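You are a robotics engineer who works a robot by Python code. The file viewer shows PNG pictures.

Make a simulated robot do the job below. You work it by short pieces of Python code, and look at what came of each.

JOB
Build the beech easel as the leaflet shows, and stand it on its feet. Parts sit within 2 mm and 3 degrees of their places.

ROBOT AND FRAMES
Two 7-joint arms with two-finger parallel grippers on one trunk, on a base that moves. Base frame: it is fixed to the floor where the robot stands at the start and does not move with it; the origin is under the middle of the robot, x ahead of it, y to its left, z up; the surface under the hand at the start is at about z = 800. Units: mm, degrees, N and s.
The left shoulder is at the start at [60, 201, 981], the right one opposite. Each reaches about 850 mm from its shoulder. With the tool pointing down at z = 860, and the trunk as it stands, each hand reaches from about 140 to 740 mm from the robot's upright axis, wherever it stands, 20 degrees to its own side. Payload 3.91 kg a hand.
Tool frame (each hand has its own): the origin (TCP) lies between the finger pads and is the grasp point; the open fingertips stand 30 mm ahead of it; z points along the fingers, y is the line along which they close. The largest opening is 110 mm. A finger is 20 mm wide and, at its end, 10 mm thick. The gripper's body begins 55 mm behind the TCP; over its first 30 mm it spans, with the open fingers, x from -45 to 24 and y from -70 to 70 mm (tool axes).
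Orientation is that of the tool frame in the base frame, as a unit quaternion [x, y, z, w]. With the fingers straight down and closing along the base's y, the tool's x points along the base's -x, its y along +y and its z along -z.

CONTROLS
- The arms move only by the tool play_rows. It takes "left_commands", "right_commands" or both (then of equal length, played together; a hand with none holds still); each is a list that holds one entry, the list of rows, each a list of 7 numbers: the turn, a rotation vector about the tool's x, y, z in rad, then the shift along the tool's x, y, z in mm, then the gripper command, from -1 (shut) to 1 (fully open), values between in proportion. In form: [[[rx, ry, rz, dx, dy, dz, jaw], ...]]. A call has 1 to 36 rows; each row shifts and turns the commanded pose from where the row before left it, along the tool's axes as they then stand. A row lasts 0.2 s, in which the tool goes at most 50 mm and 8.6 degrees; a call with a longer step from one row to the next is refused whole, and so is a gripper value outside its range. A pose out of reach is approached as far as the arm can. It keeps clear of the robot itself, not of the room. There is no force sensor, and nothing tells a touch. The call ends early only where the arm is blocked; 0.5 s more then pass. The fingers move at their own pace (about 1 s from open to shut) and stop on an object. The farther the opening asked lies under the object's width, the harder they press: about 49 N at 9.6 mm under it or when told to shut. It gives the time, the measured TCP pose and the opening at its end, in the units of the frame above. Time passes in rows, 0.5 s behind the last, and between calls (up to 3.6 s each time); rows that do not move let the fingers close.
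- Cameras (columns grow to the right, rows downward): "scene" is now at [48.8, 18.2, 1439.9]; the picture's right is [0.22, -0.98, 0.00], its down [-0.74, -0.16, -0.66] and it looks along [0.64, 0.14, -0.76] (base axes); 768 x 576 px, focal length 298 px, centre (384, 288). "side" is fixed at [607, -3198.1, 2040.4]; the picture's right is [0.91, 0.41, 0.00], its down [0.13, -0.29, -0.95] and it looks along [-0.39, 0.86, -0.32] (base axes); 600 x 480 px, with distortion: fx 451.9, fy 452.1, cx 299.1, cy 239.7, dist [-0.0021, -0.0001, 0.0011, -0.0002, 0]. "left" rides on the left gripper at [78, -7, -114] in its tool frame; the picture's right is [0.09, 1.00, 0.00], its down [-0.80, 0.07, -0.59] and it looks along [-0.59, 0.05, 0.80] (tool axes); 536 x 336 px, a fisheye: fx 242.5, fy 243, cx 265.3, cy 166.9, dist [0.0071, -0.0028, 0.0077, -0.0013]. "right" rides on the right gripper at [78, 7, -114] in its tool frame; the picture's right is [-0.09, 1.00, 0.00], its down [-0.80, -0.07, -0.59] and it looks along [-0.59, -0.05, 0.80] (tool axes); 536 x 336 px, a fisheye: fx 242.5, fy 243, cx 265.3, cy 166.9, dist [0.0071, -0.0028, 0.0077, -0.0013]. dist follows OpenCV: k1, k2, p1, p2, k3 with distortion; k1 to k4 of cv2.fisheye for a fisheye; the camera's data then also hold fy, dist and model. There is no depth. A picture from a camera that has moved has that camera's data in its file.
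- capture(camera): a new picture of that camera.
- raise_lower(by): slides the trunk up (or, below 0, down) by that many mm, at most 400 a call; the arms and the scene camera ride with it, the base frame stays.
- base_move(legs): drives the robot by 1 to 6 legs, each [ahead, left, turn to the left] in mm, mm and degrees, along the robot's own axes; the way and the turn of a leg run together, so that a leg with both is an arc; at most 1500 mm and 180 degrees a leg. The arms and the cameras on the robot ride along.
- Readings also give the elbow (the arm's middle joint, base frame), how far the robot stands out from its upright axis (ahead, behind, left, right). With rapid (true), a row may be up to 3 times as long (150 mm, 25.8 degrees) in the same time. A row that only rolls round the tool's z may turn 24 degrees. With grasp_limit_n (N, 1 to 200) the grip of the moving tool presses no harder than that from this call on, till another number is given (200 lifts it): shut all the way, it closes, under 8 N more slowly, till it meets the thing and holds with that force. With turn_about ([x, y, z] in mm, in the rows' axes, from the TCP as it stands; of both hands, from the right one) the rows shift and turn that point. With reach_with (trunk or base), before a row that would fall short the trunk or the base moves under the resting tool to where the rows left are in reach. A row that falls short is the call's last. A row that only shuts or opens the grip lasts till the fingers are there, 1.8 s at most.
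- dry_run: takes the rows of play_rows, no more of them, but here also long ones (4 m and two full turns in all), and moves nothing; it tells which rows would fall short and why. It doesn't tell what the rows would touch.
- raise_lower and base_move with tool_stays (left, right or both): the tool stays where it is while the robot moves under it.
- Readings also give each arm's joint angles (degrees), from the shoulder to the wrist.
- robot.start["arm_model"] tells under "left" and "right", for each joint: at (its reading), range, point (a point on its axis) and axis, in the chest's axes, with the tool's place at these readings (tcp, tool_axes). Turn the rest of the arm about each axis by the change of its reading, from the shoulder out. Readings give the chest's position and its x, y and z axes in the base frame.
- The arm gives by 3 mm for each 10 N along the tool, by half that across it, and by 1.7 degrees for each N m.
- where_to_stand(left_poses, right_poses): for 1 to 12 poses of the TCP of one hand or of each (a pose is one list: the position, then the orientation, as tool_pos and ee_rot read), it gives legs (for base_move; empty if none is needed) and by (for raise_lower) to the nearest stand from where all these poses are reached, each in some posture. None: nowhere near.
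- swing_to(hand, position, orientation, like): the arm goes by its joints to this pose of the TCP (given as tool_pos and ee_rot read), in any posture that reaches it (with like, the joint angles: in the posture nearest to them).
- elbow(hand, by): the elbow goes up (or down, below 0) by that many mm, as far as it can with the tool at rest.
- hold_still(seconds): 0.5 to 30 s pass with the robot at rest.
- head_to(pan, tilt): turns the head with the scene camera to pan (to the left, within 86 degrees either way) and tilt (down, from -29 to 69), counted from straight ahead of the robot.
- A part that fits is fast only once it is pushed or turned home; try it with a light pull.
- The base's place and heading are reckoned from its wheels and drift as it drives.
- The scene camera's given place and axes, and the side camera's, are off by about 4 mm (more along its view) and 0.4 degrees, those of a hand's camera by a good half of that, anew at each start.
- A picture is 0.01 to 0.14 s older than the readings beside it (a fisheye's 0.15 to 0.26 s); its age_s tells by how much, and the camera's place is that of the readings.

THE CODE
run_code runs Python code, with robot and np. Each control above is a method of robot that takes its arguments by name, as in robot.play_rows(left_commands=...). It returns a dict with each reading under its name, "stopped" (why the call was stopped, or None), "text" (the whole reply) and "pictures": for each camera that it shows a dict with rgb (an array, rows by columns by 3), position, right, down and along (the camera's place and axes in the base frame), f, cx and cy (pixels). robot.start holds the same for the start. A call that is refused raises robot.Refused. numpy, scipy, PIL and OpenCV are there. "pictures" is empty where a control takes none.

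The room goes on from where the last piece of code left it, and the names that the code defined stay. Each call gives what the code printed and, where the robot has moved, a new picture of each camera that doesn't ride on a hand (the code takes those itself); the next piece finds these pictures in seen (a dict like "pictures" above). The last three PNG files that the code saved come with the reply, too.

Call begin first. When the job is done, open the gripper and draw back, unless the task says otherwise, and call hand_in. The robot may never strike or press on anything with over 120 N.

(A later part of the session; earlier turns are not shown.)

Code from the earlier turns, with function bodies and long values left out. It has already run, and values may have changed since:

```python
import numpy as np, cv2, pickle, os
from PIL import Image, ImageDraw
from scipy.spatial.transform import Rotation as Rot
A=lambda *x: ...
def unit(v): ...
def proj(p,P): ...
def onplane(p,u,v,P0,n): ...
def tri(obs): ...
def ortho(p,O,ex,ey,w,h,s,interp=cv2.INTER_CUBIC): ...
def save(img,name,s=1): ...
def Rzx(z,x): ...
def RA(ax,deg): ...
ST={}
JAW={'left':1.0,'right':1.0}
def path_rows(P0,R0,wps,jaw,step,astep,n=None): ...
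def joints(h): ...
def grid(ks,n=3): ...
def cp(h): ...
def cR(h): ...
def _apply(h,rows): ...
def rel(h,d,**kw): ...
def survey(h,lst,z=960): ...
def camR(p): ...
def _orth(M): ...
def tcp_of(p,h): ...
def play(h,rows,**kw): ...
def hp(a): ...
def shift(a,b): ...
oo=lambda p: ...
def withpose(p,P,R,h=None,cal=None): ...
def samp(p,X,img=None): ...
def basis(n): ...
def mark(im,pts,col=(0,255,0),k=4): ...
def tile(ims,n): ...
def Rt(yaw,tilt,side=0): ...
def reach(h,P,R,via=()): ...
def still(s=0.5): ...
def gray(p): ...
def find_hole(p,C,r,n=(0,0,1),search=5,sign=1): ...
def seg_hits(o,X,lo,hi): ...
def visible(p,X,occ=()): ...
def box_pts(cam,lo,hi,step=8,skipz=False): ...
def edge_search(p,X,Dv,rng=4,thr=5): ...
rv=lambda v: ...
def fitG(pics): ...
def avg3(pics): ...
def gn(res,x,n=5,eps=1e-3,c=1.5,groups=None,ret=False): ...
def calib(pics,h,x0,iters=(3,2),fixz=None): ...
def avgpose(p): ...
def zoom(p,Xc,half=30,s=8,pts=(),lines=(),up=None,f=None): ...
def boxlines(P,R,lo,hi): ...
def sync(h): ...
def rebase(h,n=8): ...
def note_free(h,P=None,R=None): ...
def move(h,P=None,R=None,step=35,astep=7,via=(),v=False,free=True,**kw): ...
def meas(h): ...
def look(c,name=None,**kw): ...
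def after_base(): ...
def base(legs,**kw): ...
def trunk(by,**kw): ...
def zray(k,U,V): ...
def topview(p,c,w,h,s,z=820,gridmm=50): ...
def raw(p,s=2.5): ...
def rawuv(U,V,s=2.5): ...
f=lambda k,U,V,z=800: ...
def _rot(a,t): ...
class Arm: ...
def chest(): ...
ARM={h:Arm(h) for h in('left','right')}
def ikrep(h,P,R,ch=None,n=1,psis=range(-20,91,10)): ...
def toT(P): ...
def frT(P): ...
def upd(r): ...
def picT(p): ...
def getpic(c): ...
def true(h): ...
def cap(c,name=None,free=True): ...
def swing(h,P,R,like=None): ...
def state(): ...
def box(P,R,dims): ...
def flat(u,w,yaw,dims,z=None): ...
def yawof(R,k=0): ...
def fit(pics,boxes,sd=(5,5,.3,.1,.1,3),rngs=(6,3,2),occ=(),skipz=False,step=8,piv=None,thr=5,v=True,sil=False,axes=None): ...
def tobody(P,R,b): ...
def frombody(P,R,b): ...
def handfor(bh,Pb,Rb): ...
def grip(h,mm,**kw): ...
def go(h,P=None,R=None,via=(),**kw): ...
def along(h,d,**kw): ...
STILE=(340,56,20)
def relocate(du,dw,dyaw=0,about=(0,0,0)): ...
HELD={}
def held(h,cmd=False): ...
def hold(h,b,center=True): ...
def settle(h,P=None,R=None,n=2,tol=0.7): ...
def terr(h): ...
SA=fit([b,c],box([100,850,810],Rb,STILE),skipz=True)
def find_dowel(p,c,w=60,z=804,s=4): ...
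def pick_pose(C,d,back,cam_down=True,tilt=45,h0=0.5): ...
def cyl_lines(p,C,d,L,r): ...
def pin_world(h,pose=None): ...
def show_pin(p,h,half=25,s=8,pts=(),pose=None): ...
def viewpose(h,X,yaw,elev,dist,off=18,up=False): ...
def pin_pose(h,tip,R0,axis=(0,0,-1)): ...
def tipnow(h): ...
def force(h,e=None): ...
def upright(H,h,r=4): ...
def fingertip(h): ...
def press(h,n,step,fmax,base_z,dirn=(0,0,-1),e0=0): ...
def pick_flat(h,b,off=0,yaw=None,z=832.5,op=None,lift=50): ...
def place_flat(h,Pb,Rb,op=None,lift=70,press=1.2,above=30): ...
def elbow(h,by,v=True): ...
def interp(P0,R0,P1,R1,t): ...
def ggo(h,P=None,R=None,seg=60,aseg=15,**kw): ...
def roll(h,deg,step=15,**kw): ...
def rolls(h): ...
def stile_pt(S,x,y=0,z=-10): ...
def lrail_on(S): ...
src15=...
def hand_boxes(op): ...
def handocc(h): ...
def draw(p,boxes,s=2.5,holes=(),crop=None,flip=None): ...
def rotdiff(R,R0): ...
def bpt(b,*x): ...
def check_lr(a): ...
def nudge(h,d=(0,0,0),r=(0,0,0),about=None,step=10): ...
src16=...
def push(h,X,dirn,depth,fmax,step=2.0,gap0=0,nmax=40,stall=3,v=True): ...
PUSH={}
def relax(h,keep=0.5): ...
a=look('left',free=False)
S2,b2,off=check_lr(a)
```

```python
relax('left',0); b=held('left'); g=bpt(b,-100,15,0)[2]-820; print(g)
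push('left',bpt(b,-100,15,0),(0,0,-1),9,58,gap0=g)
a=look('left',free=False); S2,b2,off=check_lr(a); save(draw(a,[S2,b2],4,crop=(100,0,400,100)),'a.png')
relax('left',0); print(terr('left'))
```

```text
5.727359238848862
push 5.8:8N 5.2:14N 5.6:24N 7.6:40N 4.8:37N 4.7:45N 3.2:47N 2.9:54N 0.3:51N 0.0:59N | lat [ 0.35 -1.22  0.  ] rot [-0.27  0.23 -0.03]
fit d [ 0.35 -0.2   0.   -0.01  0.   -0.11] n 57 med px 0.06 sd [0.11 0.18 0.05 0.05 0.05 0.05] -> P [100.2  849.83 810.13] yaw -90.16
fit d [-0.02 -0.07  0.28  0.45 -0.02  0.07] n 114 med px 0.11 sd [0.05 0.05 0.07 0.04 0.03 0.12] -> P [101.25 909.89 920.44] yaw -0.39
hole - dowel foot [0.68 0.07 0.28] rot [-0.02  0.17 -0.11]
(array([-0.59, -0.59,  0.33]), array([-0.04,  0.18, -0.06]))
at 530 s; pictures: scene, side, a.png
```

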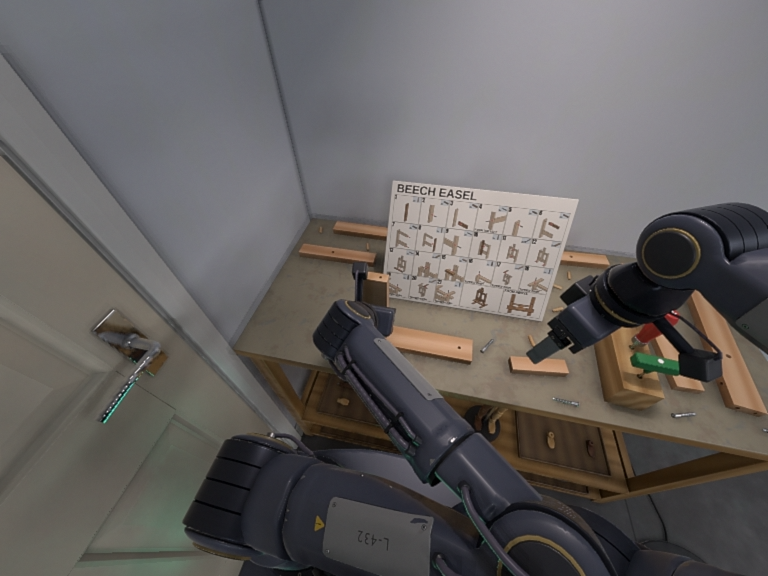

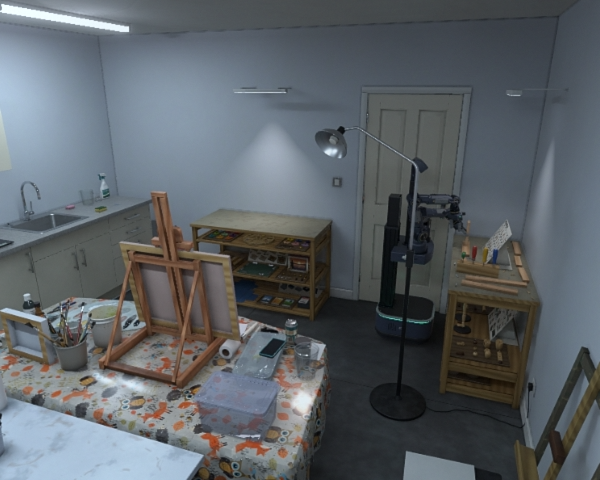

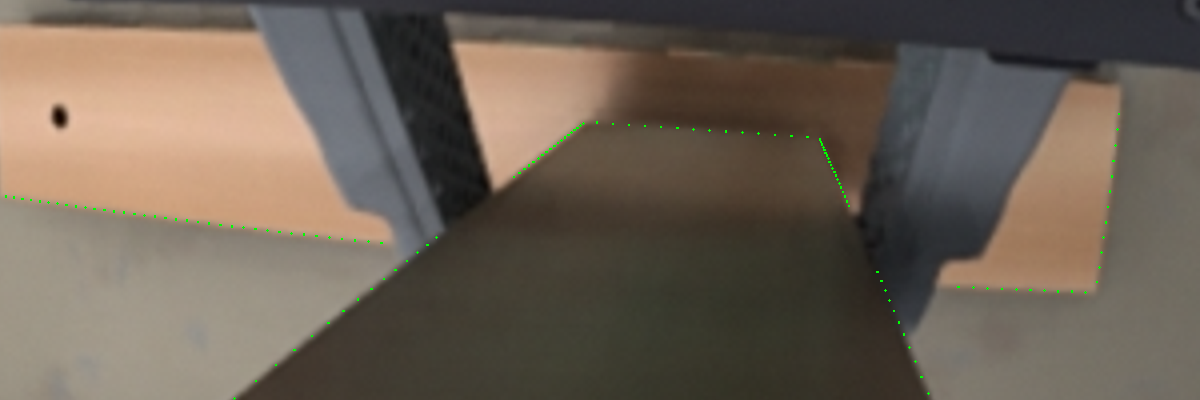

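```python
b=held('left'); push('left',bpt(b,-100,15,0),(0,0,-1),9,66,gap0=bpt(b,-100,15,0)[2]-820,step=3); relax('left',0)
a=look('left',free=False); S2,b2,off=check_lr(a); SA=S2
HELD['left']=tobody(a['P'],a['R'],b2); SAh=tobody(a['P'],a['R'],S2)
nudge('left',(0,0,8),step=4); a=look('left',free=False); print(terr('left'))
def check_both(a):
    bb=frombody(a['P'],a['R'],HELD['left']); ss=frombody(a['P'],a['R'],SAh)
    S2=fit([a],ss,sd=(2,2,2,.3,.3,1),occ=[bb],step=5,sil=True); b2=fit([a],bb,sd=(1,1,1,.5,.5,.5),rngs=(3,2),thr=3,step=4)
    off=bpt(b2,-100,15,0)-stile_pt(S2,-75); print('hole - dowel foot',off,'rot',rotdiff(b2[1],lrail_on(S2)[1])); return S2,b2,off
S2,b2,off=check_both(a); save(draw(a,[S2,b2],3),'a.png')
```

```text
push -0.2:11N -0.6:22N -0.1:36N -0.0:49N -0.3:60N -1.1:69N | lat [ 1.38 -0.08  0.  ] rot [-0.16  0.37  0.35]
fit d [-0.35  1.4   0.01 -0.01 -0.   -0.25] n 57 med px 0.06 sd [0.11 0.18 0.05 0.05 0.05 0.05] -> P [ 99.5  851.43 810.13] yaw -90.30
fit d [-0.05 -0.08  0.32  0.54  0.09  0.07] n 116 med px 0.12 sd [0.05 0.05 0.07 0.04 0.03 0.12] -> P [100.09 910.32 919.15] yaw -100.69
hole - dowel foot [ 0.4  -0.39 -0.9 ] rot [ 0.4  -0.05  0.05]
(array([-0.14, -1.87, -0.85]), array([ 0.25,  0.3 , -0.15]))
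fit d [-0.04  0.16 -0.04  0.   -0.02 -0.06] n 56 med px 0.06 sd [0.17 0.47 0.42 0.28 0.29 0.1 ] -> P [ 99.17 850.86 816.66] yaw -90.51
fit d [ 0.01  0.05  0.05  0.03 -0.02  0.02] n 116 med px 0.11 sd [0.05 0.05 0.07 0.04 0.03 0.12] -> P [100.09 909.13 926.03] yaw -92.74
hole - dowel foot [ 0.41 -0.44 -0.8 ] rot [ 0.43 -0.05  0.13]
at 540 s; pictures: scene, side, a.png
```

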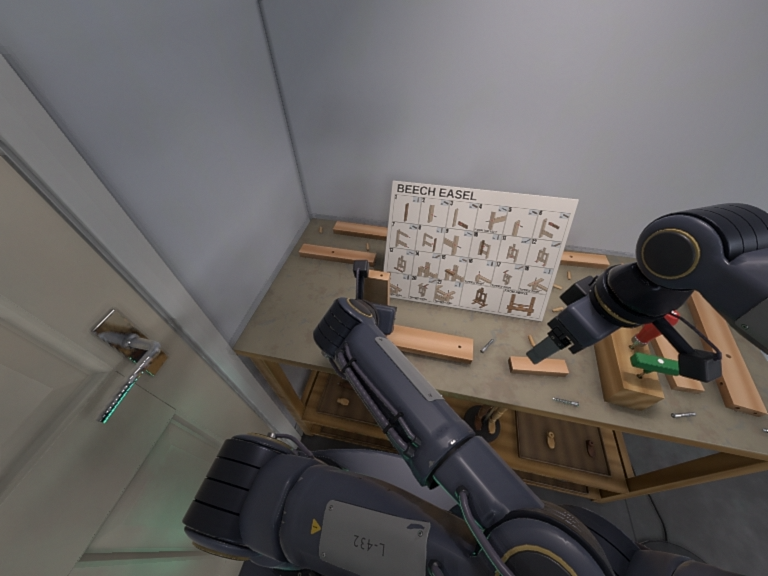

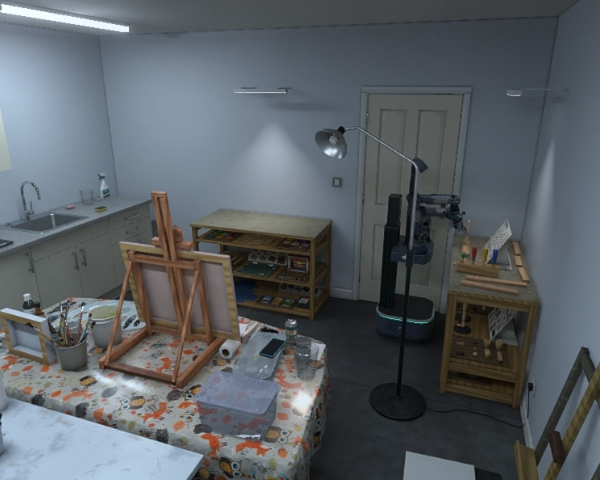

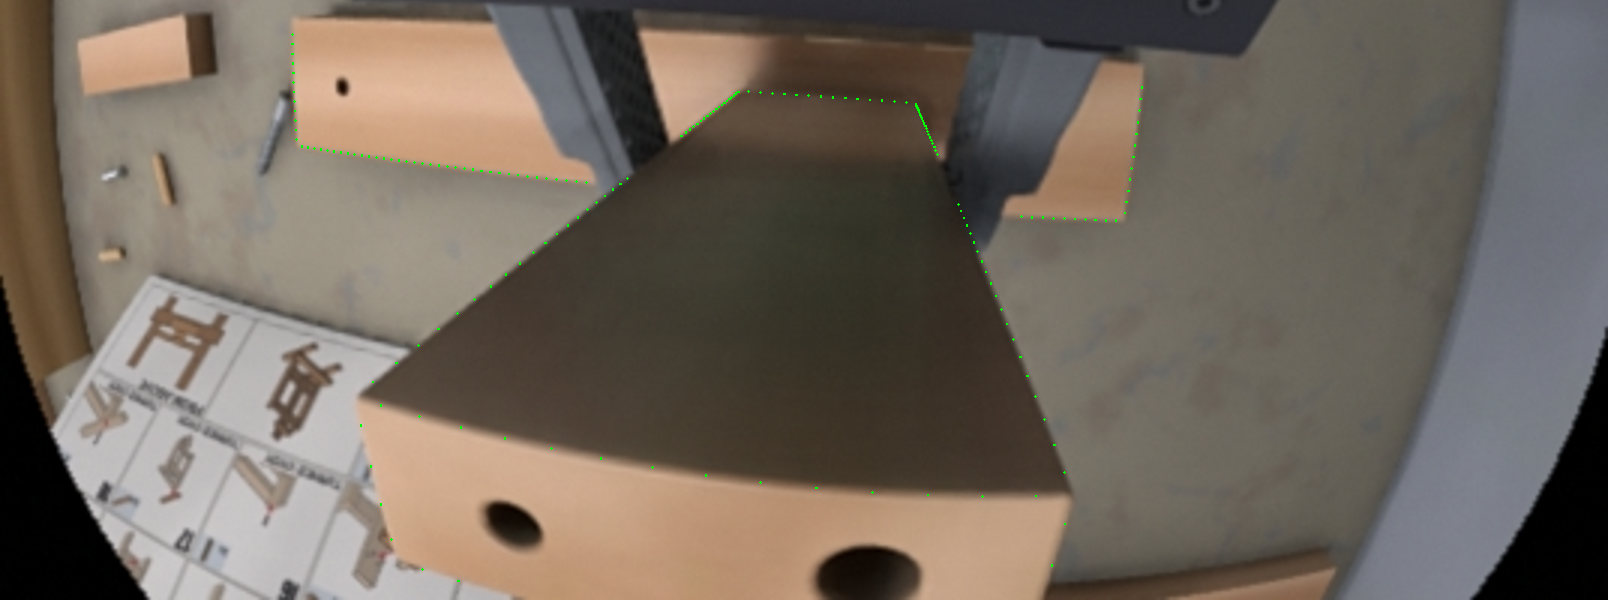

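```python
nudge('left',(0,0,-9.5),step=4); print(terr('left'))
X=bpt(held('left'),-100,15,0)
nudge('left',r=(0,0,3),about=X); a=look('left',free=False); print(terr('left')); check_both(a)
nudge('left',r=(0,0,-3),about=X); a=look('left',free=False); print(terr('left')); S2,b2,off=check_both(a); SA=S2
```

```text
(array([ 0.04, -2.02,  1.4 ]), array([-0.09,  0.22, -0.06]))
(array([-0.31, -1.67,  2.28]), array([-0.12,  0.06, -0.21]))
fit d [-2.14 -0.03  0.11  0.   -0.03 -1.61] n 56 med px 0.05 sd [0.16 0.47 0.43 0.28 0.29 0.1 ] -> P [101.13 850.14 810.9 ] yaw -89.12
fit d [ 0.01  0.01 -0.05 -0.01  0.01 -0.04] n 113 med px 0.11 sd [0.05 0.05 0.07 0.04 0.03 0.12] -> P [100.67 909.21 919.65] yaw -125.26
hole - dowel foot [ 0.47 -0.4  -1.06] rot [0.39 0.01 1.63]
(array([1.23, 0.01, 1.39]), array([-0.16, -0.13,  0.07]))
fit d [-0.07 -0.07  0.32 -0.02 -0.03  0.02] n 57 med px 0.06 sd [0.17 0.47 0.42 0.28 0.29 0.1 ] -> P [101.65 851.72 810.32] yaw -90.21
fit d [-0.    0.01  0.09  0.01 -0.02  0.07] n 115 med px 0.11 sd [0.05 0.05 0.07 0.04 0.03 0.12] -> P [101.53 910.97 918.96] yaw -149.26
hole - dowel foot [ 0.52 -0.3  -1.1 ] rot [ 0.43 -0.04  0.11]
at 545 s; pictures: scene, side
```

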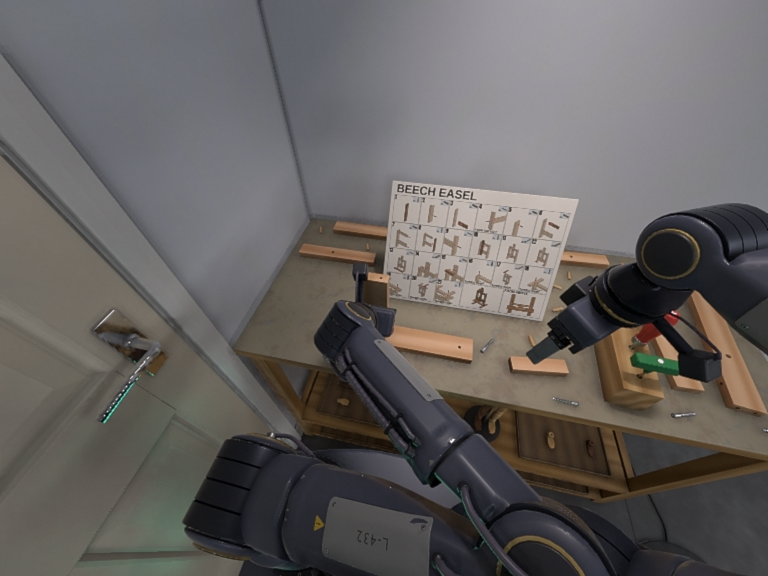

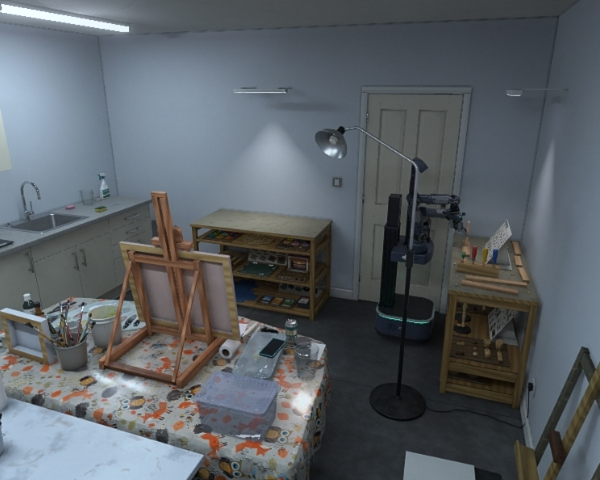

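```python
HELD['left']=tobody(a['P'],a['R'],b2); SAh=tobody(a['P'],a['R'],S2)
rel('left',(0,0,30),step=10,free=False)
Rb=RA([0,0,1],-60)@lrail_on(box([0,0,0],np.stack([[0,-1,0],[-1,0,0],[0,0,-1.]],1),STILE))[1]
P,R=handfor(HELD['left'],[120,890,919.3],Rb); print(ikrep('left',P,R))
ggo('left',P+A(0,0,30),R); settle('left',n=1); state()
go('left',P+A(0,0,-1),R,step=6,free=False); still(); print(terr('left'))
LR=held('left'); SA=frombody(*meas('left'),SAh); print(LR[0],SA[0],yawof(SA[1]))
grip('left',100); along('left',-70,step=20,free=False); a=look('left')
save(draw(a,[SA,LR],2),'a.png')
```

```text
l m31 psi-20 [ -57   40  -78  121 -101  -63 -125] el[-148  909 1290]
left [111.3  906.08 959.7 ] z [ 0.34 -0.62 -0.71] x [ 0.36 -0.61  0.7 ] op 59.7 q [-63.4  58.6 -98.6 118.6  86.7  87.8  58.2] el [-135.58  807.88 1230.2 ]
right [  -0.28  598.49 1061.5 ] z [ 0.14  0.11 -0.98] x [-0.75 -0.63 -0.18] op 79.4 q [-47.8 -10.4 -23.2 110.9 -20.4  78.  -12.4] el [-305.65  434.46 1276.7 ]
robot [-319.33  789.17    0.2 ] chest z 979.7 t 551.6
(array([ 1.35, -0.51,  1.11]), array([-0.04, -0.18, -0.07]))
[121.36 889.48 919.45] [ 69.57 860.16 810.96] -150.17824427406487
left opening 99.7 err [ 0.36 -2.59 -0.34]
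at 557 s; pictures: scene, side, a.png
```

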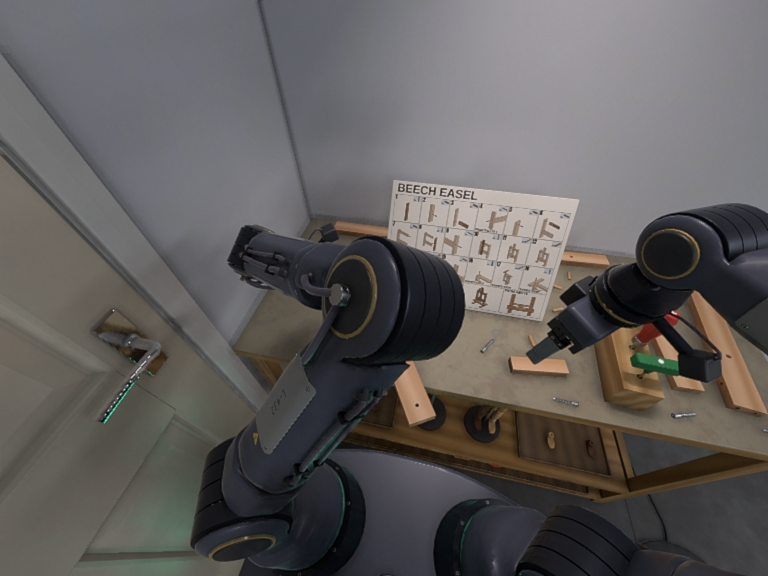

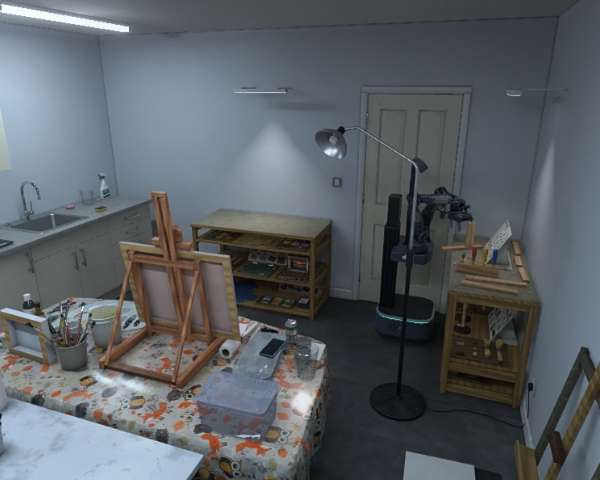

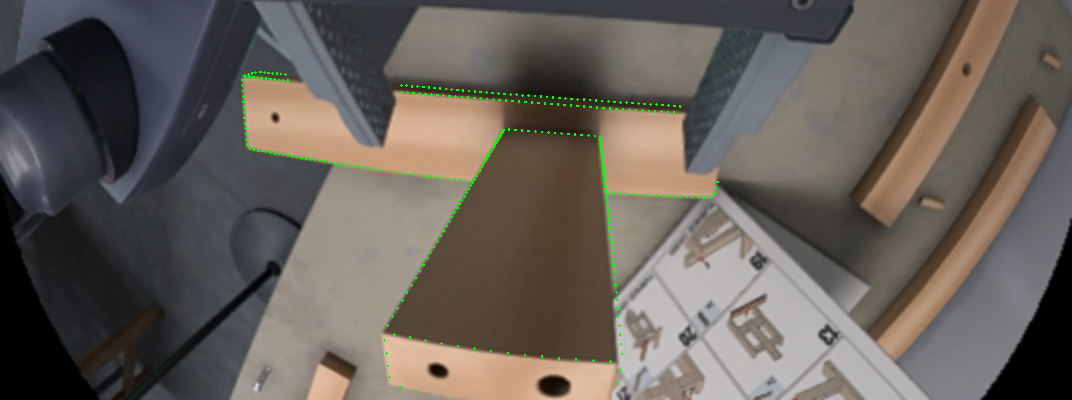

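```python
L_=fit([a],[SA,LR],sd=(3,3,.1,.05,.05,1),rngs=(4,2),skipz=True); SA,LR=L_
go('right',[0,500,1100],Rt(0,0))
go('left',cp('left')+A(-20,30,30)); trunk(120); state()
dz=-LR[1][:,2]; print(dz)
for xs_ in(1,-1):
    R=Rzx(dz,[0,0,xs_]); 
    for z in(925,1010): print(xs_,z,ikrep('left',[120,890,z],R,n=3,psis=range(0,61,20)))
```

```text
fit d [-0.28 -0.62 -0.45  0.17  0.02  0.06] n 127 med px 0.20 sd [0.1  0.11 0.15 0.04 0.03 0.06] -> P [ 69.29 859.54 810.52] yaw -150.12
chest [-324.    788.55 1099.6 ] None
left [  68.47  978.23 1128.2 ] z [ 0.34 -0.61 -0.71] x [ 0.36 -0.61  0.7 ] op 99.7 q [ -62.2   50.4 -112.4  118.3   72.9   96.    53.8] el [-143.25  852.46 1383.2 ]
right [   0.25  498.81 1220.2 ] z [-0.  0. -1.] x [-1. -0.  0.] op 79.4 q [-40.3  -9.2 -28.6  97.8 -23.9  94.4  11. ] el [-305.31  439.85 1403.1 ]
robot [-319.33  789.17    0.2 ] chest z 1099.6 t 562.2
[ 0.5  -0.87 -0.  ]
1 925 l m35 psi20 [ 24  59  -1 117  95  73  -6] el[  -1 1160 1223] | l m35 psi40 [ 43  62  20 117  86  56  -6] el[ -46 1234 1181] | l m35 psi60 [ 58  70  38 117  74  38  -2] el[ -99 1283 1119]
1 1010 l m28 psi20 [ 21  43   1 124  97  70   3] el[ -49 1150 1304] | l m28 psi40 [ 44  47  28 124  89  52   2] el[ -86 1229 1256] | l m28 psi60 [ 61  58  49 124  79  34   5] el[-124 1285 1184]
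-1 925 l m35 psi20 [ 24  59  -1 117 -85 -73  -6] el[  -1 1160 1223] | l m35 psi40 [ 43  62  20 117 -94 -56  -6] el[ -46 1234 1182] | l m35 psi60 [  58   70   38  117 -106  -38   -2] el[ -99 1283 1119]
-1 1010 l m28 psi20 [ 21  43   1 124 -83 -70   3] el[ -49 1150 1304] | l m28 psi40 [ 44  47  28 124 -91 -52   2] el[ -86 1229 1256] | l m28 psi60 [  61   58   49  124 -101  -34    5] el[-124 1285 1184]
at 562 s; pictures: scene, side
```

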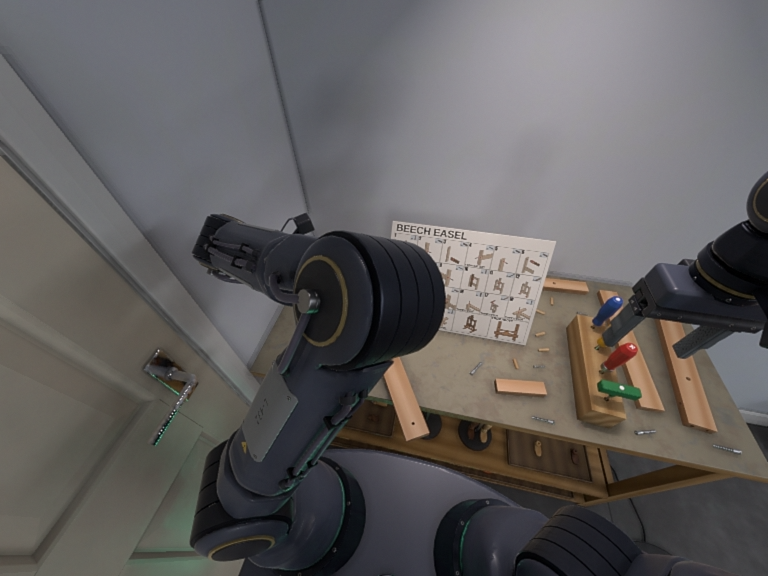

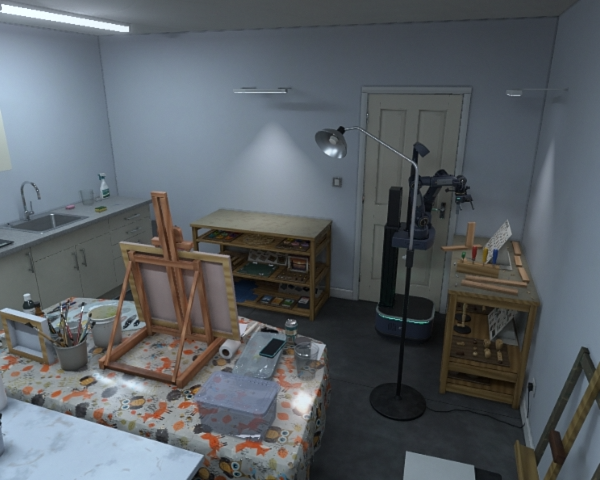

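```python
def q_for(h,P,R,psi,dz=0,branch=1):
    C,Rc=chest(); L=[t for t in ARM[h].ik(P,R,(C+A(0,0,dz),Rc),[psi]) if abs(t[2][2])<110 and t[2][5]*branch>0]
    return (np.round(L[0][2]).astype(int),np.round(L[0][3]).astype(int)) if L else None
for dzz in(0,-120,-200):
    for ang in(-60,-75,-90):
        R=Rzx(RA([0,0,1],ang)@A(1,0,0),[0,0,1]); print(dzz,ang,[q_for('left',[120,890,z],R,10,dzz) for z in(925,1050)])
```

```text
0 -60 [(array([ 15,  60, -12, 117, 100,  82,  -5]), array([  18, 1117, 1233])), (array([  4,  37, -16, 126, 101,  78,  11]), array([ -64, 1097, 1350]))]
0 -75 [(array([ 16,  60, -11, 107,  83,  82,   7]), array([  17, 1120, 1231])), (array([  7,  39, -15, 115,  84,  82,  21]), array([ -53, 1102, 1338]))]
0 -90 [(array([ 14,  62, -11,  96,  69,  87,  18]), array([  25, 1112, 1222])), (array([  7,  44, -14, 104,  71,  89,  30]), array([ -34, 1098, 1321]))]
-120 -60 [(array([  5,  38, -15, 126, 101,  78,  10]), array([ -60, 1098, 1226])), (array([-21,  17, -36, 125,  98,  72,  34]), array([-174, 1066, 1296]))]
-120 -75 [(array([  7,  40, -14, 115,  84,  82,  21]), array([ -49, 1103, 1214])), (array([-10,  22, -26, 114,  84,  82,  41]), array([-141, 1075, 1282]))]
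-120 -90 [(array([  7,  44, -13, 103,  71,  89,  29]), array([ -31, 1099, 1198])), (array([ -5,  28, -21, 103,  74,  93,  46]), array([-106, 1078, 1265]))]
-200 -60 [(array([ -8,  23, -24, 126, 100,  74,  25]), array([-133, 1078, 1198])), (array([-63,  11, -74, 119,  95,  70,  52]), array([-235, 1047, 1232]))]
-200 -75 [(array([ -2,  28, -20, 116,  84,  82,  33]), array([-108, 1085, 1183])), (array([-31,  15, -45, 109,  84,  83,  56]), array([-191, 1059, 1223]))]
-200 -90 [(array([  0,  33, -17, 104,  72,  92,  40]), array([ -79, 1086, 1165])), (array([-16,  21, -29,  98,  76,  95,  59]), array([-148, 1065, 1208]))]
at 562 s; pictures: none, as the robot has not moved
```

```python
src17=r'''
def swing_plan(h,P,R,like,psi=None):
    L=ARM[h].ik(P,R,None,range(-40,91,5) if psi is None else [psi]); t=min(L,key=lambda t:np.abs(t[2]-A(like)).sum()); q1=t[2]; q0=joints(h); C,Rc=chest(); pts=[]
    for s in np.linspace(0,1,21):
        E,W,T,Rr=ARM[h].fk(q0+(q1-q0)*s); pts.append([C+Rc@x for x in(E,W,T+Rr[:,2]*30,T+Rr@A(78,0,-114))])
    pts=np.array(pts); print('to q',q1.round(),'margin %.0f'%t[0])
    for k,n in enumerate(('elbow','wrist','tip','cam')): print('  ',n,pts[:,k].min(0).round(),pts[:,k].max(0).round())
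    return q1
'''
open('h17.py','w').write(src17); exec(src17)
go('left',[60,960,1200],Rt(120,-30)); state()
Pt=A(40,980,1300); Rtg=Rt(-60,50)
q=swing_plan('left',Pt,Rtg,[-20,15,-30,110,70,60,-130],psi=15)
```

```text
left [  60.43  957.42 1202.3 ] z [ 0.24 -0.43 -0.87] x [ 0.43 -0.75  0.49] op 99.7 q [ -77.5   51.1 -121.4  105.3   57.6   96.9   75.1] el [-207.85  822.15 1388.  ]
right [   0.13  498.52 1220.1 ] z [-0.  0. -1.] x [-1. -0.  0.] op 79.4 q [-40.3  -9.2 -28.6  97.8 -24.   94.4  11. ] el [-305.31  439.85 1403.1 ]
robot [-319.34  789.07    0.2 ] chest z 1099.9 t 563.3
to q [ 49. -19.  33.  99.  40.  81. -82.] margin 34
   elbow [-336.  820. 1388.] [-134. 1107. 1429.]
   wrist [ -39. 1045. 1234.] [  76. 1201. 1432.]
   tip [  51.  944. 1094.] [  83.  996. 1281.]
   cam [ -42.  947. 1237.] [  78. 1117. 1340.]
at 563 s; pictures: scene, side
```

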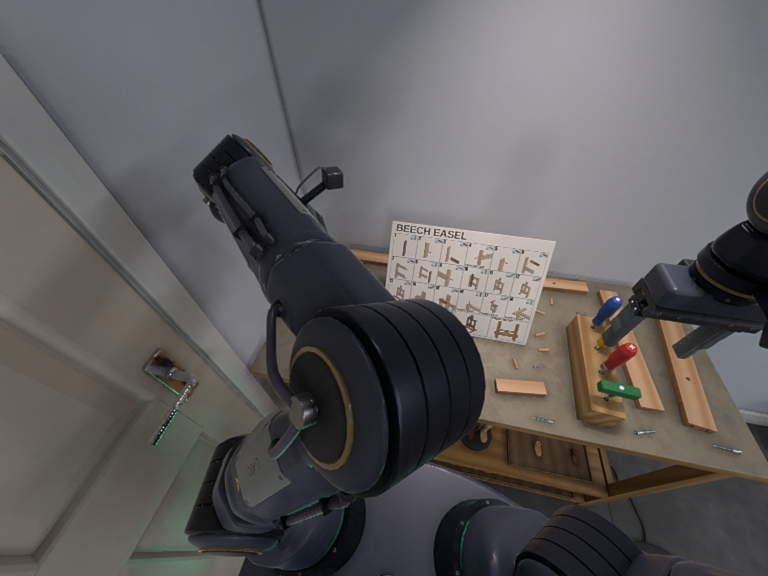

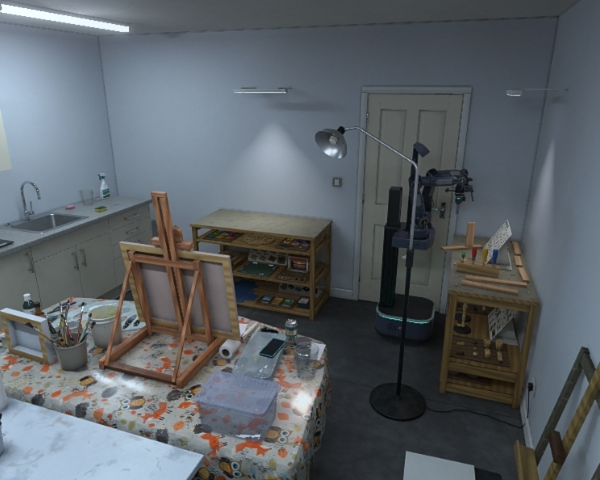

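```python
go('left',[80,850,1220],Rt(60,0)); state()
Pt=A(60,880,1260); Rtg=Rt(-40,10)
q=swing_plan('left',Pt,Rtg,[-20,15,-30,110,0,60,-50],psi=15)
```

```text
left [  78.59  848.77 1219.3 ] z [-0.01  0.   -1.  ] x [-0.5  -0.86  0.  ] op 99.7 q [ -81.2   57.9 -101.5   81.4   38.6  101.2   47.8] el [-218.31  786.49 1365.3 ]
right [   0.21  498.31 1220.2 ] z [ 0.  0. -1.] x [-1. -0. -0.] op 79.4 q [-40.3  -9.2 -28.6  97.8 -24.   94.3  11. ] el [-305.31  439.85 1403.1 ]
robot [-319.33  789.17    0.2 ] chest z 1100.1 t 565.9
to q [-72.  11. -46.  86.  -7.  85. -13.] margin 30
   elbow [-245.  784. 1366.] [-219. 1042. 1437.]
   wrist [  33.  847. 1411.] [  93.  903. 1462.]
   tip [  63.  848. 1177.] [  77.  877. 1230.]
   cam [ -14.  780. 1328.] [  38.  942. 1359.]
at 566 s; pictures: scene, side
```

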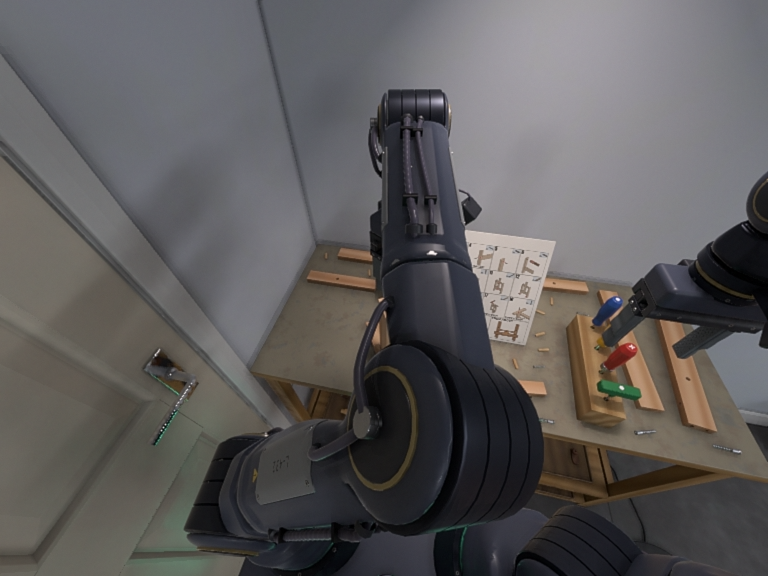

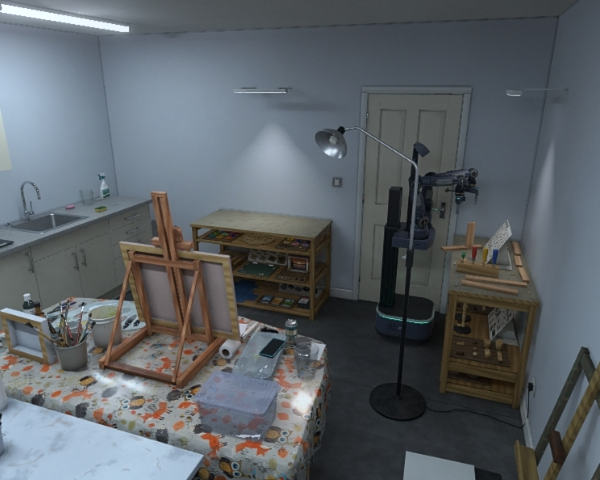

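```python
Pt=A(60,900,1300); q=swing_plan('left',Pt,Rtg,[-20,15,-30,110,0,60,-50],psi=25)
swing('left',Pt,Rtg,q); trunk(-200); state()
Rg=Rzx(dz,[0,0,-1]); Pg=A(LR[0][0],LR[0][1],928)-dz*10
ggo('left',Pg-dz*110+A(0,0,170),Rt(-60,45)); state()
ggo('left',Pg-dz*80+A(0,0,40),Rg); state(); print(reach('left',Pg,Rg))
```

```text
to q [-47.   8. -15.  78. -13.  94. -11.] margin 21
   elbow [-232.  784. 1366.] [-184. 1070. 1432.]
   wrist [  33.  847. 1389.] [ 125.  923. 1502.]
   tip [  64.  848. 1160.] [  77.  897. 1270.]
   cam [ -14.  780. 1316.] [  41.  962. 1399.]
left swung [  60.95  900.29 1298.5 ] err [ 0.95  0.29 -1.5 ] joints [-46.7   8.2 -14.8  78.6 -13.4  94.   -9.9] None
chest [-324.05  789.16  902.1 ] None
left [  60.28  899.44 1100.6 ] z [ 0.13 -0.12 -0.98] x [-0.76  0.63 -0.17] op 99.7 q [-46.3   8.1 -14.2  78.8 -13.5  93.9  -9.7] el [-231.89 1074.07 1229.9 ]
right [   0.25  501.22 1021.8 ] z [ 0.  0. -1.] x [-1. -0. -0.] op 79.4 q [-40.   -9.3 -28.4  98.1 -24.   94.1  11. ] el [-309.61  443.61 1204.5 ]
robot [-319.33  789.17    0.2 ] chest z 902.1 t 572.9
left [  61.68  990.93 1098.3 ] z [ 0.35 -0.61 -0.71] x [-0.35  0.61 -0.71] op 99.7 q [-38.2 -12.1 -30.2  94.3  11.   72.4 -57.9] el [-319.1  1143.45 1197.4 ]
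right [  -0.01  501.74 1021.8 ] z [ 0.  0. -1.] x [-1. -0. -0.] op 79.4 q [-40.   -9.3 -28.4  98.2 -24.   94.1  11. ] el [-309.61  443.61 1204.5 ]
robot [-319.33  789.17    0.2 ] chest z 902.1 t 575.6
left elbow [-309.18 1046.91 1230.7 ]
left [ 76.85 965.5  968.5 ] z [ 0.5  -0.87 -0.01] x [-0.  0. -1.] op 99.7 q [  51.8    8.1   27.   127.    78.9   70.7 -141.8] el [-237.47 1141.65 1201.8 ]
right [   0.3   501.82 1021.7 ] z [ 0.  0. -1.] x [-1. -0. -0.] op 79.4 q [-40.1  -9.3 -28.3  97.9 -23.9  94.3  11. ] el [-305.2   442.35 1201.4 ]
robot [-319.33  789.17    0.2 ] chest z 900.6 t 581.3
(True, 'every row is in reach')
at 581 s; pictures: scene, side
```

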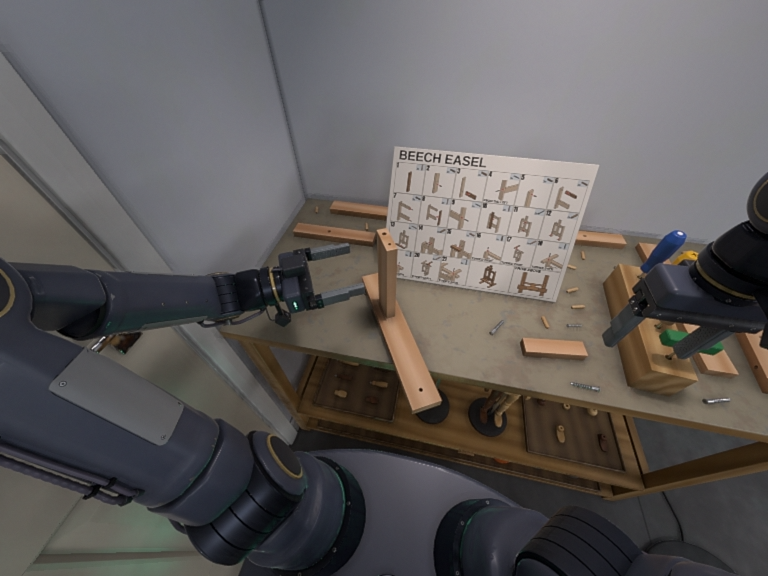

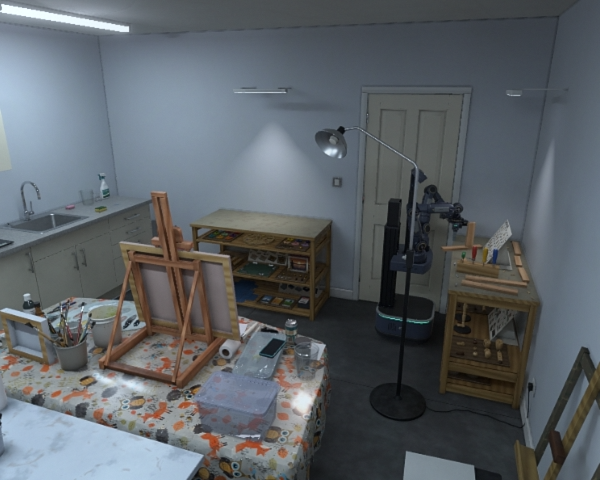

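```python
go('left',Pg-dz*60,Rg); settle('left'); a=look('left'); LR=fit([a],LR,sd=(1,2,.2,.1,.1,.3),rngs=(3,2))
Pg=A(LR[0][0],LR[0][1],928)-dz*10
go('left',Pg,Rg,step=12); print(settle('left',Pg,Rg,n=1,tol=1)); grip('left',0); hold('left',LR)
def stile_under(L): 
    R=np.stack([-L[1][:,1],np.cross(-L[1][:,0],-L[1][:,1]),-L[1][:,0]],1); return box(bpt(L,-110,-60,0),R,STILE)
print(stile_under(LR)[0],SA[0])
rel('left',(0,0,30),step=10,free=False); ggo('left',cp('left')+A(0,0,70)); state(); print(rolls('left'))
roll('left',-90,step=8); still(); save(cap('scene')['rgb'],'a.png'); roll('left',-90,step=8); still(); state(); print(terr('left'))
```

```text
fit d [ 2.07 -1.2   0.   -0.01  0.02 -0.02] n 38 med px 0.05 sd [0.22 0.32 0.2  0.09 0.08 0.3 ] -> P [123.16 887.38 919.08] yaw -138.44
(array([-1.31,  0.49, -0.09]), array([-0.01,  0.01,  0.01]))
left opening 59.7 err [-0.84 -0.99  0.19]
in hand [10.03 -0.   10.14] y was 0.96
[ 71.45 857.65 808.88] [ 69.29 859.54 810.52]
left cmd [118.16 896.04 993.01] err [-3.5   0.83  2.29] [0.19 0.03 0.22] open 59.7
left [ 117.13  896.47 1029.1 ] z [ 0.5  -0.87 -0.  ] x [ 0.  0. -1.] op 59.7 q [  42.1    6.1   37.3  121.8   88.    56.3 -133.2] el [-235.04 1126.1  1206.8 ]
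right [   0.38  501.61 1021.5 ] z [-0.  0. -1.] x [-1. -0.  0.] op 79.4 q [-40.1  -9.3 -28.3  97.9 -23.9  94.4  11. ] el [-305.2   442.35 1201.4 ]
robot [-319.34  789.07    0.2 ] chest z 900.4 t 591.1
["left joints allow a turn about the tool's z of: [30.0, -300.0]"]
left [ 118.42  897.47 1028.1 ] z [ 0.5  -0.87  0.  ] x [-0.01 -0.    1.  ] op 59.7 q [ 38.    6.5  32.7 121.3  88.   57.2  46.5] el [-234.38 1128.05 1207.9 ]
right [   0.48  501.6  1021.5 ] z [-0.  0. -1.] x [-1. -0.  0.] op 79.4 q [-40.1  -9.3 -28.3  97.9 -23.9  94.4  11. ] el [-305.2   442.35 1201.4 ]
robot [-319.33  789.17    0.2 ] chest z 900.4 t 597.6
(array([0.32, 2.07, 0.74]), array([ 0.01, -0.32, -0.27]))
at 598 s; pictures: scene, side, a.png
```

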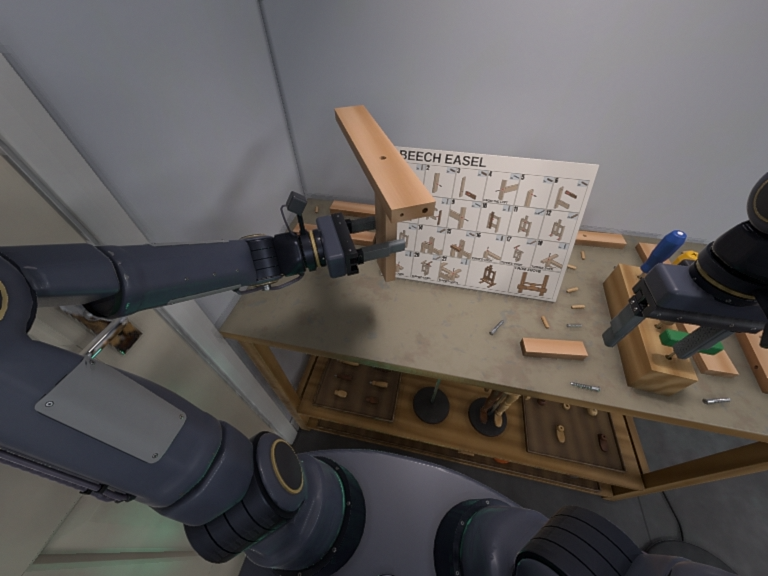

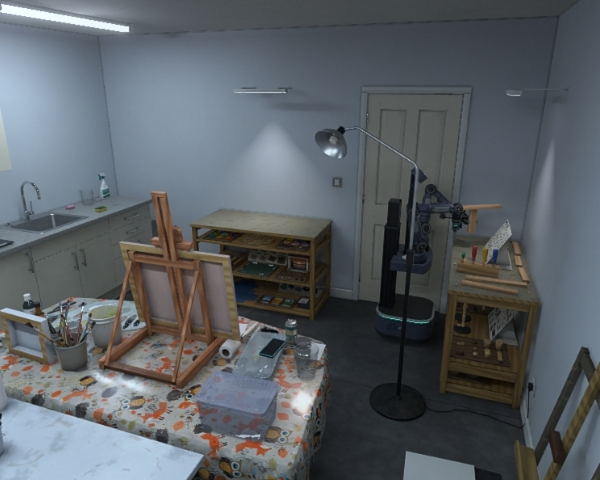

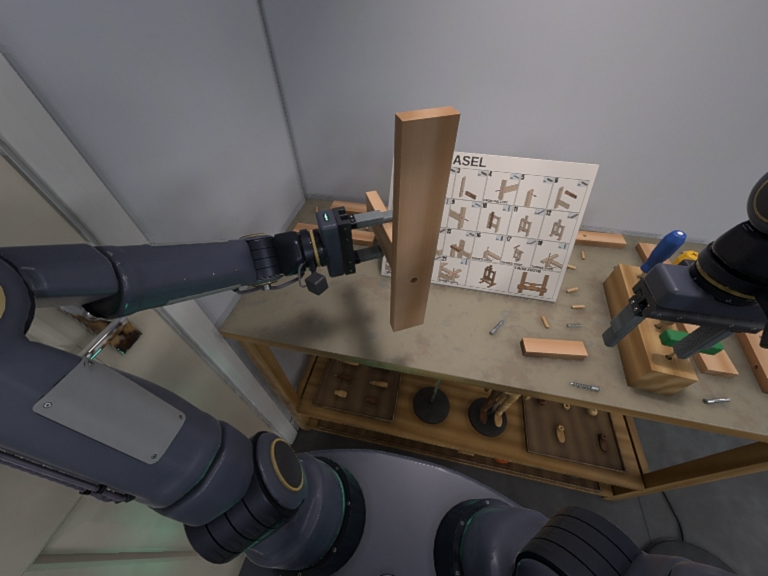

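```python
b=held('left'); print(b[0],b[1])
Rb=RA([0,0,1],-60)@np.stack([[0,0,-1],[0,-1,0],[-1,0,0.]],1); print(Rb,np.linalg.det(Rb))
P,R=handfor(HELD['left'],[85,820,900],Rb)
ggo('left',P+A(0,0,60),R)
trunk(180,tool_stays='left'); state()
ggo('left',P+A(0,0,10),R); settle('left'); go('left',P+A(0,0,-2),R,step=5,free=False); still(); print(terr('left')); state()
LRw=held('left'); SAw=stile_under(LRw); print(LRw[0],SAw[0],stile_pt(SAw,-45,0,10))
go('right',[40,520,1080],Rt(-45,20)); go('right',[70,480,960],Rt(-90,45)); a=look('right')
go('right',[60,470,1040],Rt(-60,20)); go('right',[100,370,1050],Rt(0,0)); b=look('right'); state()
save(raw(a),'a.png'); save(raw(b),'b.png'); KP=[a,b]
```

```text
[ 123.46  889.3  1038.8 ] [[ 0.   -0.87 -0.5 ]
 [ 0.   -0.5   0.87]
 [-1.   -0.   -0.  ]]
[[ 0.   -0.87 -0.5 ]
 [ 0.   -0.5   0.87]
 [-1.    0.    0.  ]] 1.0
left elbow [-172.27 1040.17 1221.1 ]
chest [-323.08  789.98 1078.7 ] None
left [ 80.18 827.77 949.9 ] z [ 0.49 -0.87  0.  ] x [0. 0. 1.] op 59.7 q [-15.1  61.5 -30.  130.2 118.8  99.3  -4.4] el [  21.81  977.05 1257.9 ]
right [   0.56  501.29 1200.8 ] z [ 0.  0. -1.] x [-1. -0. -0.] op 79.4 q [-40.8  -9.4 -28.8  97.7 -24.1  94.6  11.2] el [-301.81  440.87 1381.9 ]
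robot [-319.33  789.17    0.2 ] chest z 1078.7 t 606.2
(array([-1.5 ,  0.09,  2.1 ]), array([-0.31, -0.15, -0.1 ]))
left [ 78.04 828.65 889.9 ] z [ 0.5  -0.87  0.01] x [-0.    0.01  1.  ] op 59.7 q [ -4.6  71.2 -22.4 124.  116.2  98.1 -12.7] el [  53.53 1005.25 1189.3 ]
right [   1.55  501.11 1200.  ] z [ 0.  0. -1.] x [-1. -0. -0.] op 79.4 q [-40.8  -9.3 -28.9  97.9 -24.   94.3  11.2] el [-306.29  440.13 1384.2 ]
robot [-319.33  789.17    0.2 ] chest z 1081.0 t 610.0
[ 83.46 820.14 900.16] [ 135.19  850.63 1010.14] [  96.16  828.25 1020.15]
left [ 78.02 828.35 889.9 ] z [ 0.5  -0.87  0.01] x [-0.    0.01  1.  ] op 59.7 q [ -4.7  71.1 -22.4 124.1 116.1  98.2 -12.8] el [  53.53 1005.25 1189.3 ]
right [  99.72  368.62 1049.7 ] z [-0.  0. -1.] x [-1.  0.  0.] op 79.4 q [  2.7  16.8 -24.2  90.4 -12.2  66.  -21.1] el [-166.85  471.41 1384.7 ]
robot [-319.33  789.17    0.2 ] chest z 1080.6 t 620.6
at 621 s; pictures: scene, side, a.png, b.png
```

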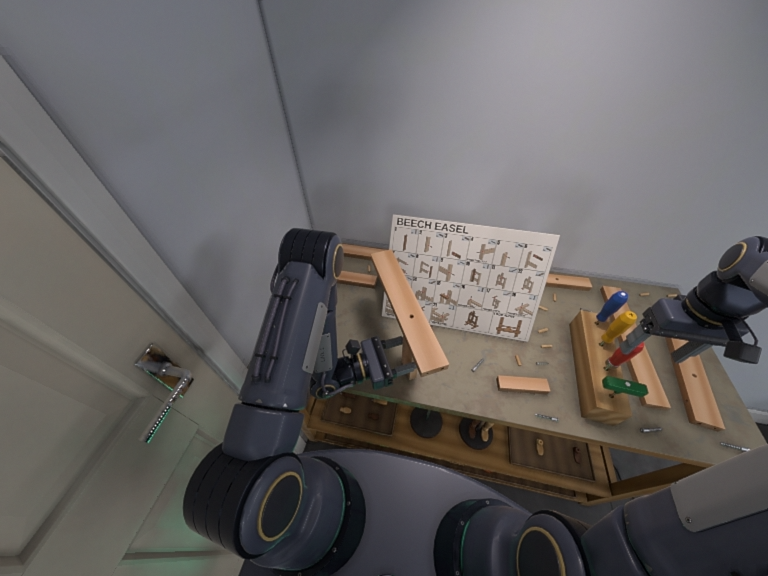

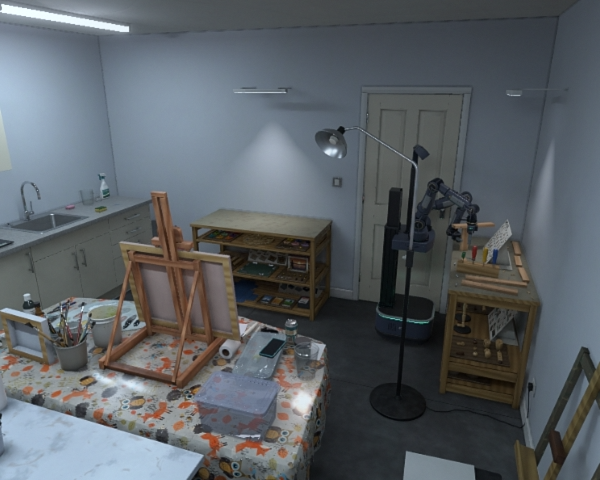

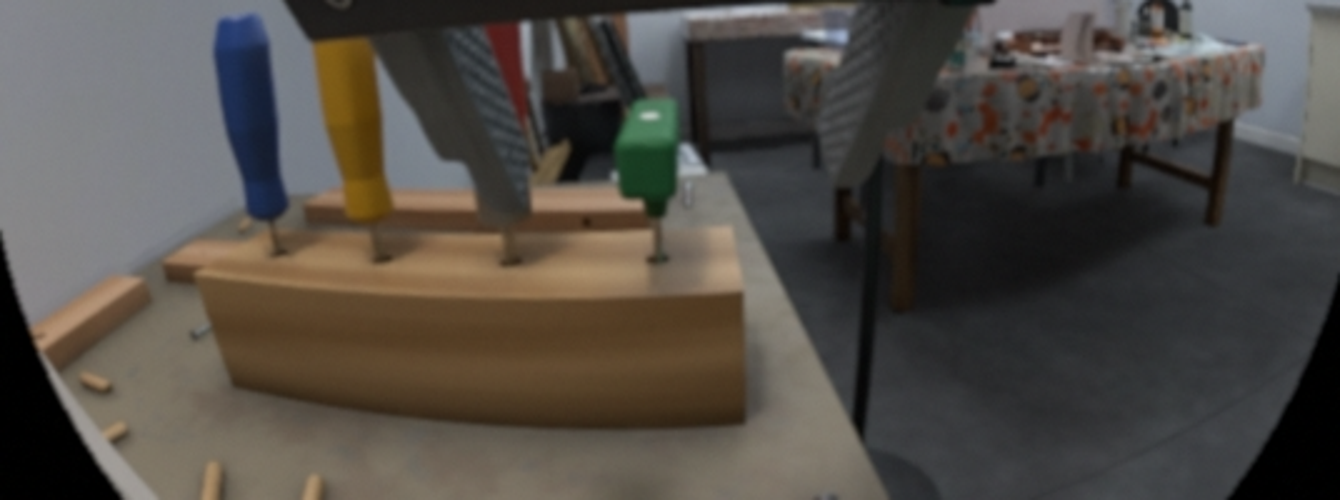

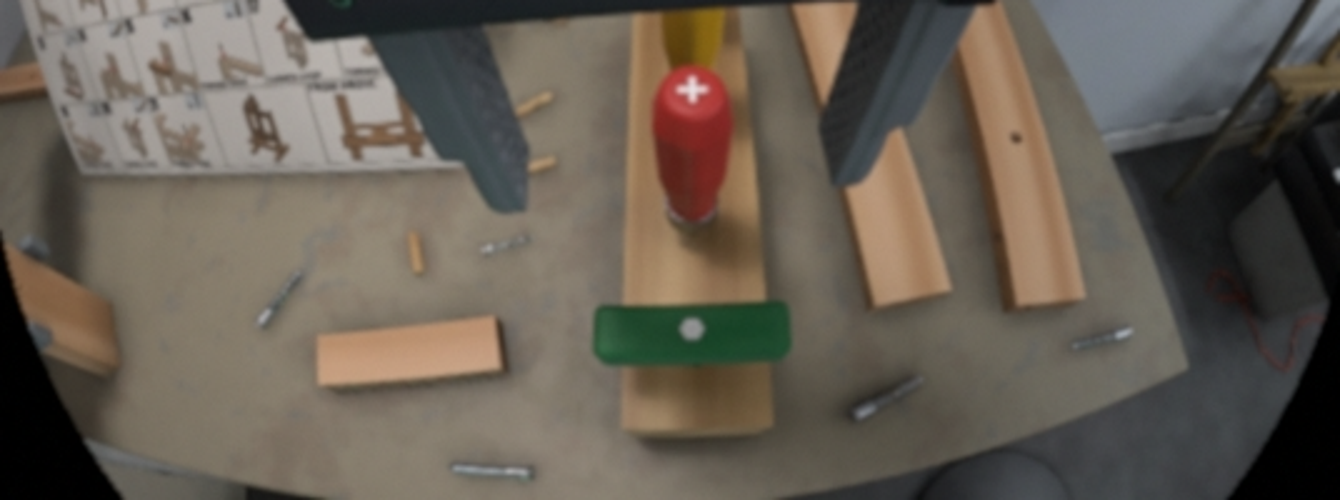

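```python
a,b=KP
Kt,e=tri([(a,*rawuv(650,115)),(b,*rawuv(692,328))]); print('key top',Kt,e)
for uv in[(657,259),(511,262),(380,258),(279,252)]: print('hole on plane w',onplane(a,*rawuv(*uv),Kt,RA([0,0,1],-4.7)@A(0,1,0)))
print('red top',onplane(b,*rawuv(692,90),(160,0,0),(1,0,0)))
print('rack corner',tri([(a,*rawuv(742,292)),(b,*rawuv(623,428))]))
save(np.hstack([topview(b,Kt,120,80,5,z=Kt[2],gridmm=10),ortho(a,Kt-A(0,0,30),(-1,0,0),(0,0,-1),80,80,5)]),'a.png')
r=upd(robot.elbow(hand='left',by=-22.)); still(); print(ST['left_elbow'],terr('left')); state()
```

```text
key top [ 76.42 366.49 936.08] [array([-0.1, -0. ]), array([0. , 0.2])]
hole on plane w [ 78.18 366.35 871.16]
hole on plane w [144.94 360.86 871.02]
hole on plane w [213.73 355.2  871.38]
hole on plane w [279.06 349.83 871.15]
red top [160.   358.67 972.14]
rack corner (array([ 45.47, 400.01, 868.85]), [array([-0.5, -0. ]), array([-0. ,  0.4])])
[  46.42  898.07 1175.2 ] (array([-1.52, -0.11,  2.13]), array([-0.25, -0.09, -0.16]))
left [ 78.02 828.45 889.9 ] z [ 0.5  -0.87  0.01] x [-0.  0.  1.] op 59.7 q [-20.8  80.7 -38.2 123.9 128.  115.   -1.8] el [  46.42  898.07 1175.2 ]
right [  99.19  369.47 1047.7 ] z [-0.  0. -1.] x [-1.  0.  0.] op 79.4 q [  2.8  16.9 -24.2  90.6 -12.1  65.6 -21.2] el [-168.56  475.06 1386.5 ]
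robot [-319.33  789.17    0.2 ] chest z 1081.6 t 622.3
at 622 s; pictures: scene, side, a.png
```

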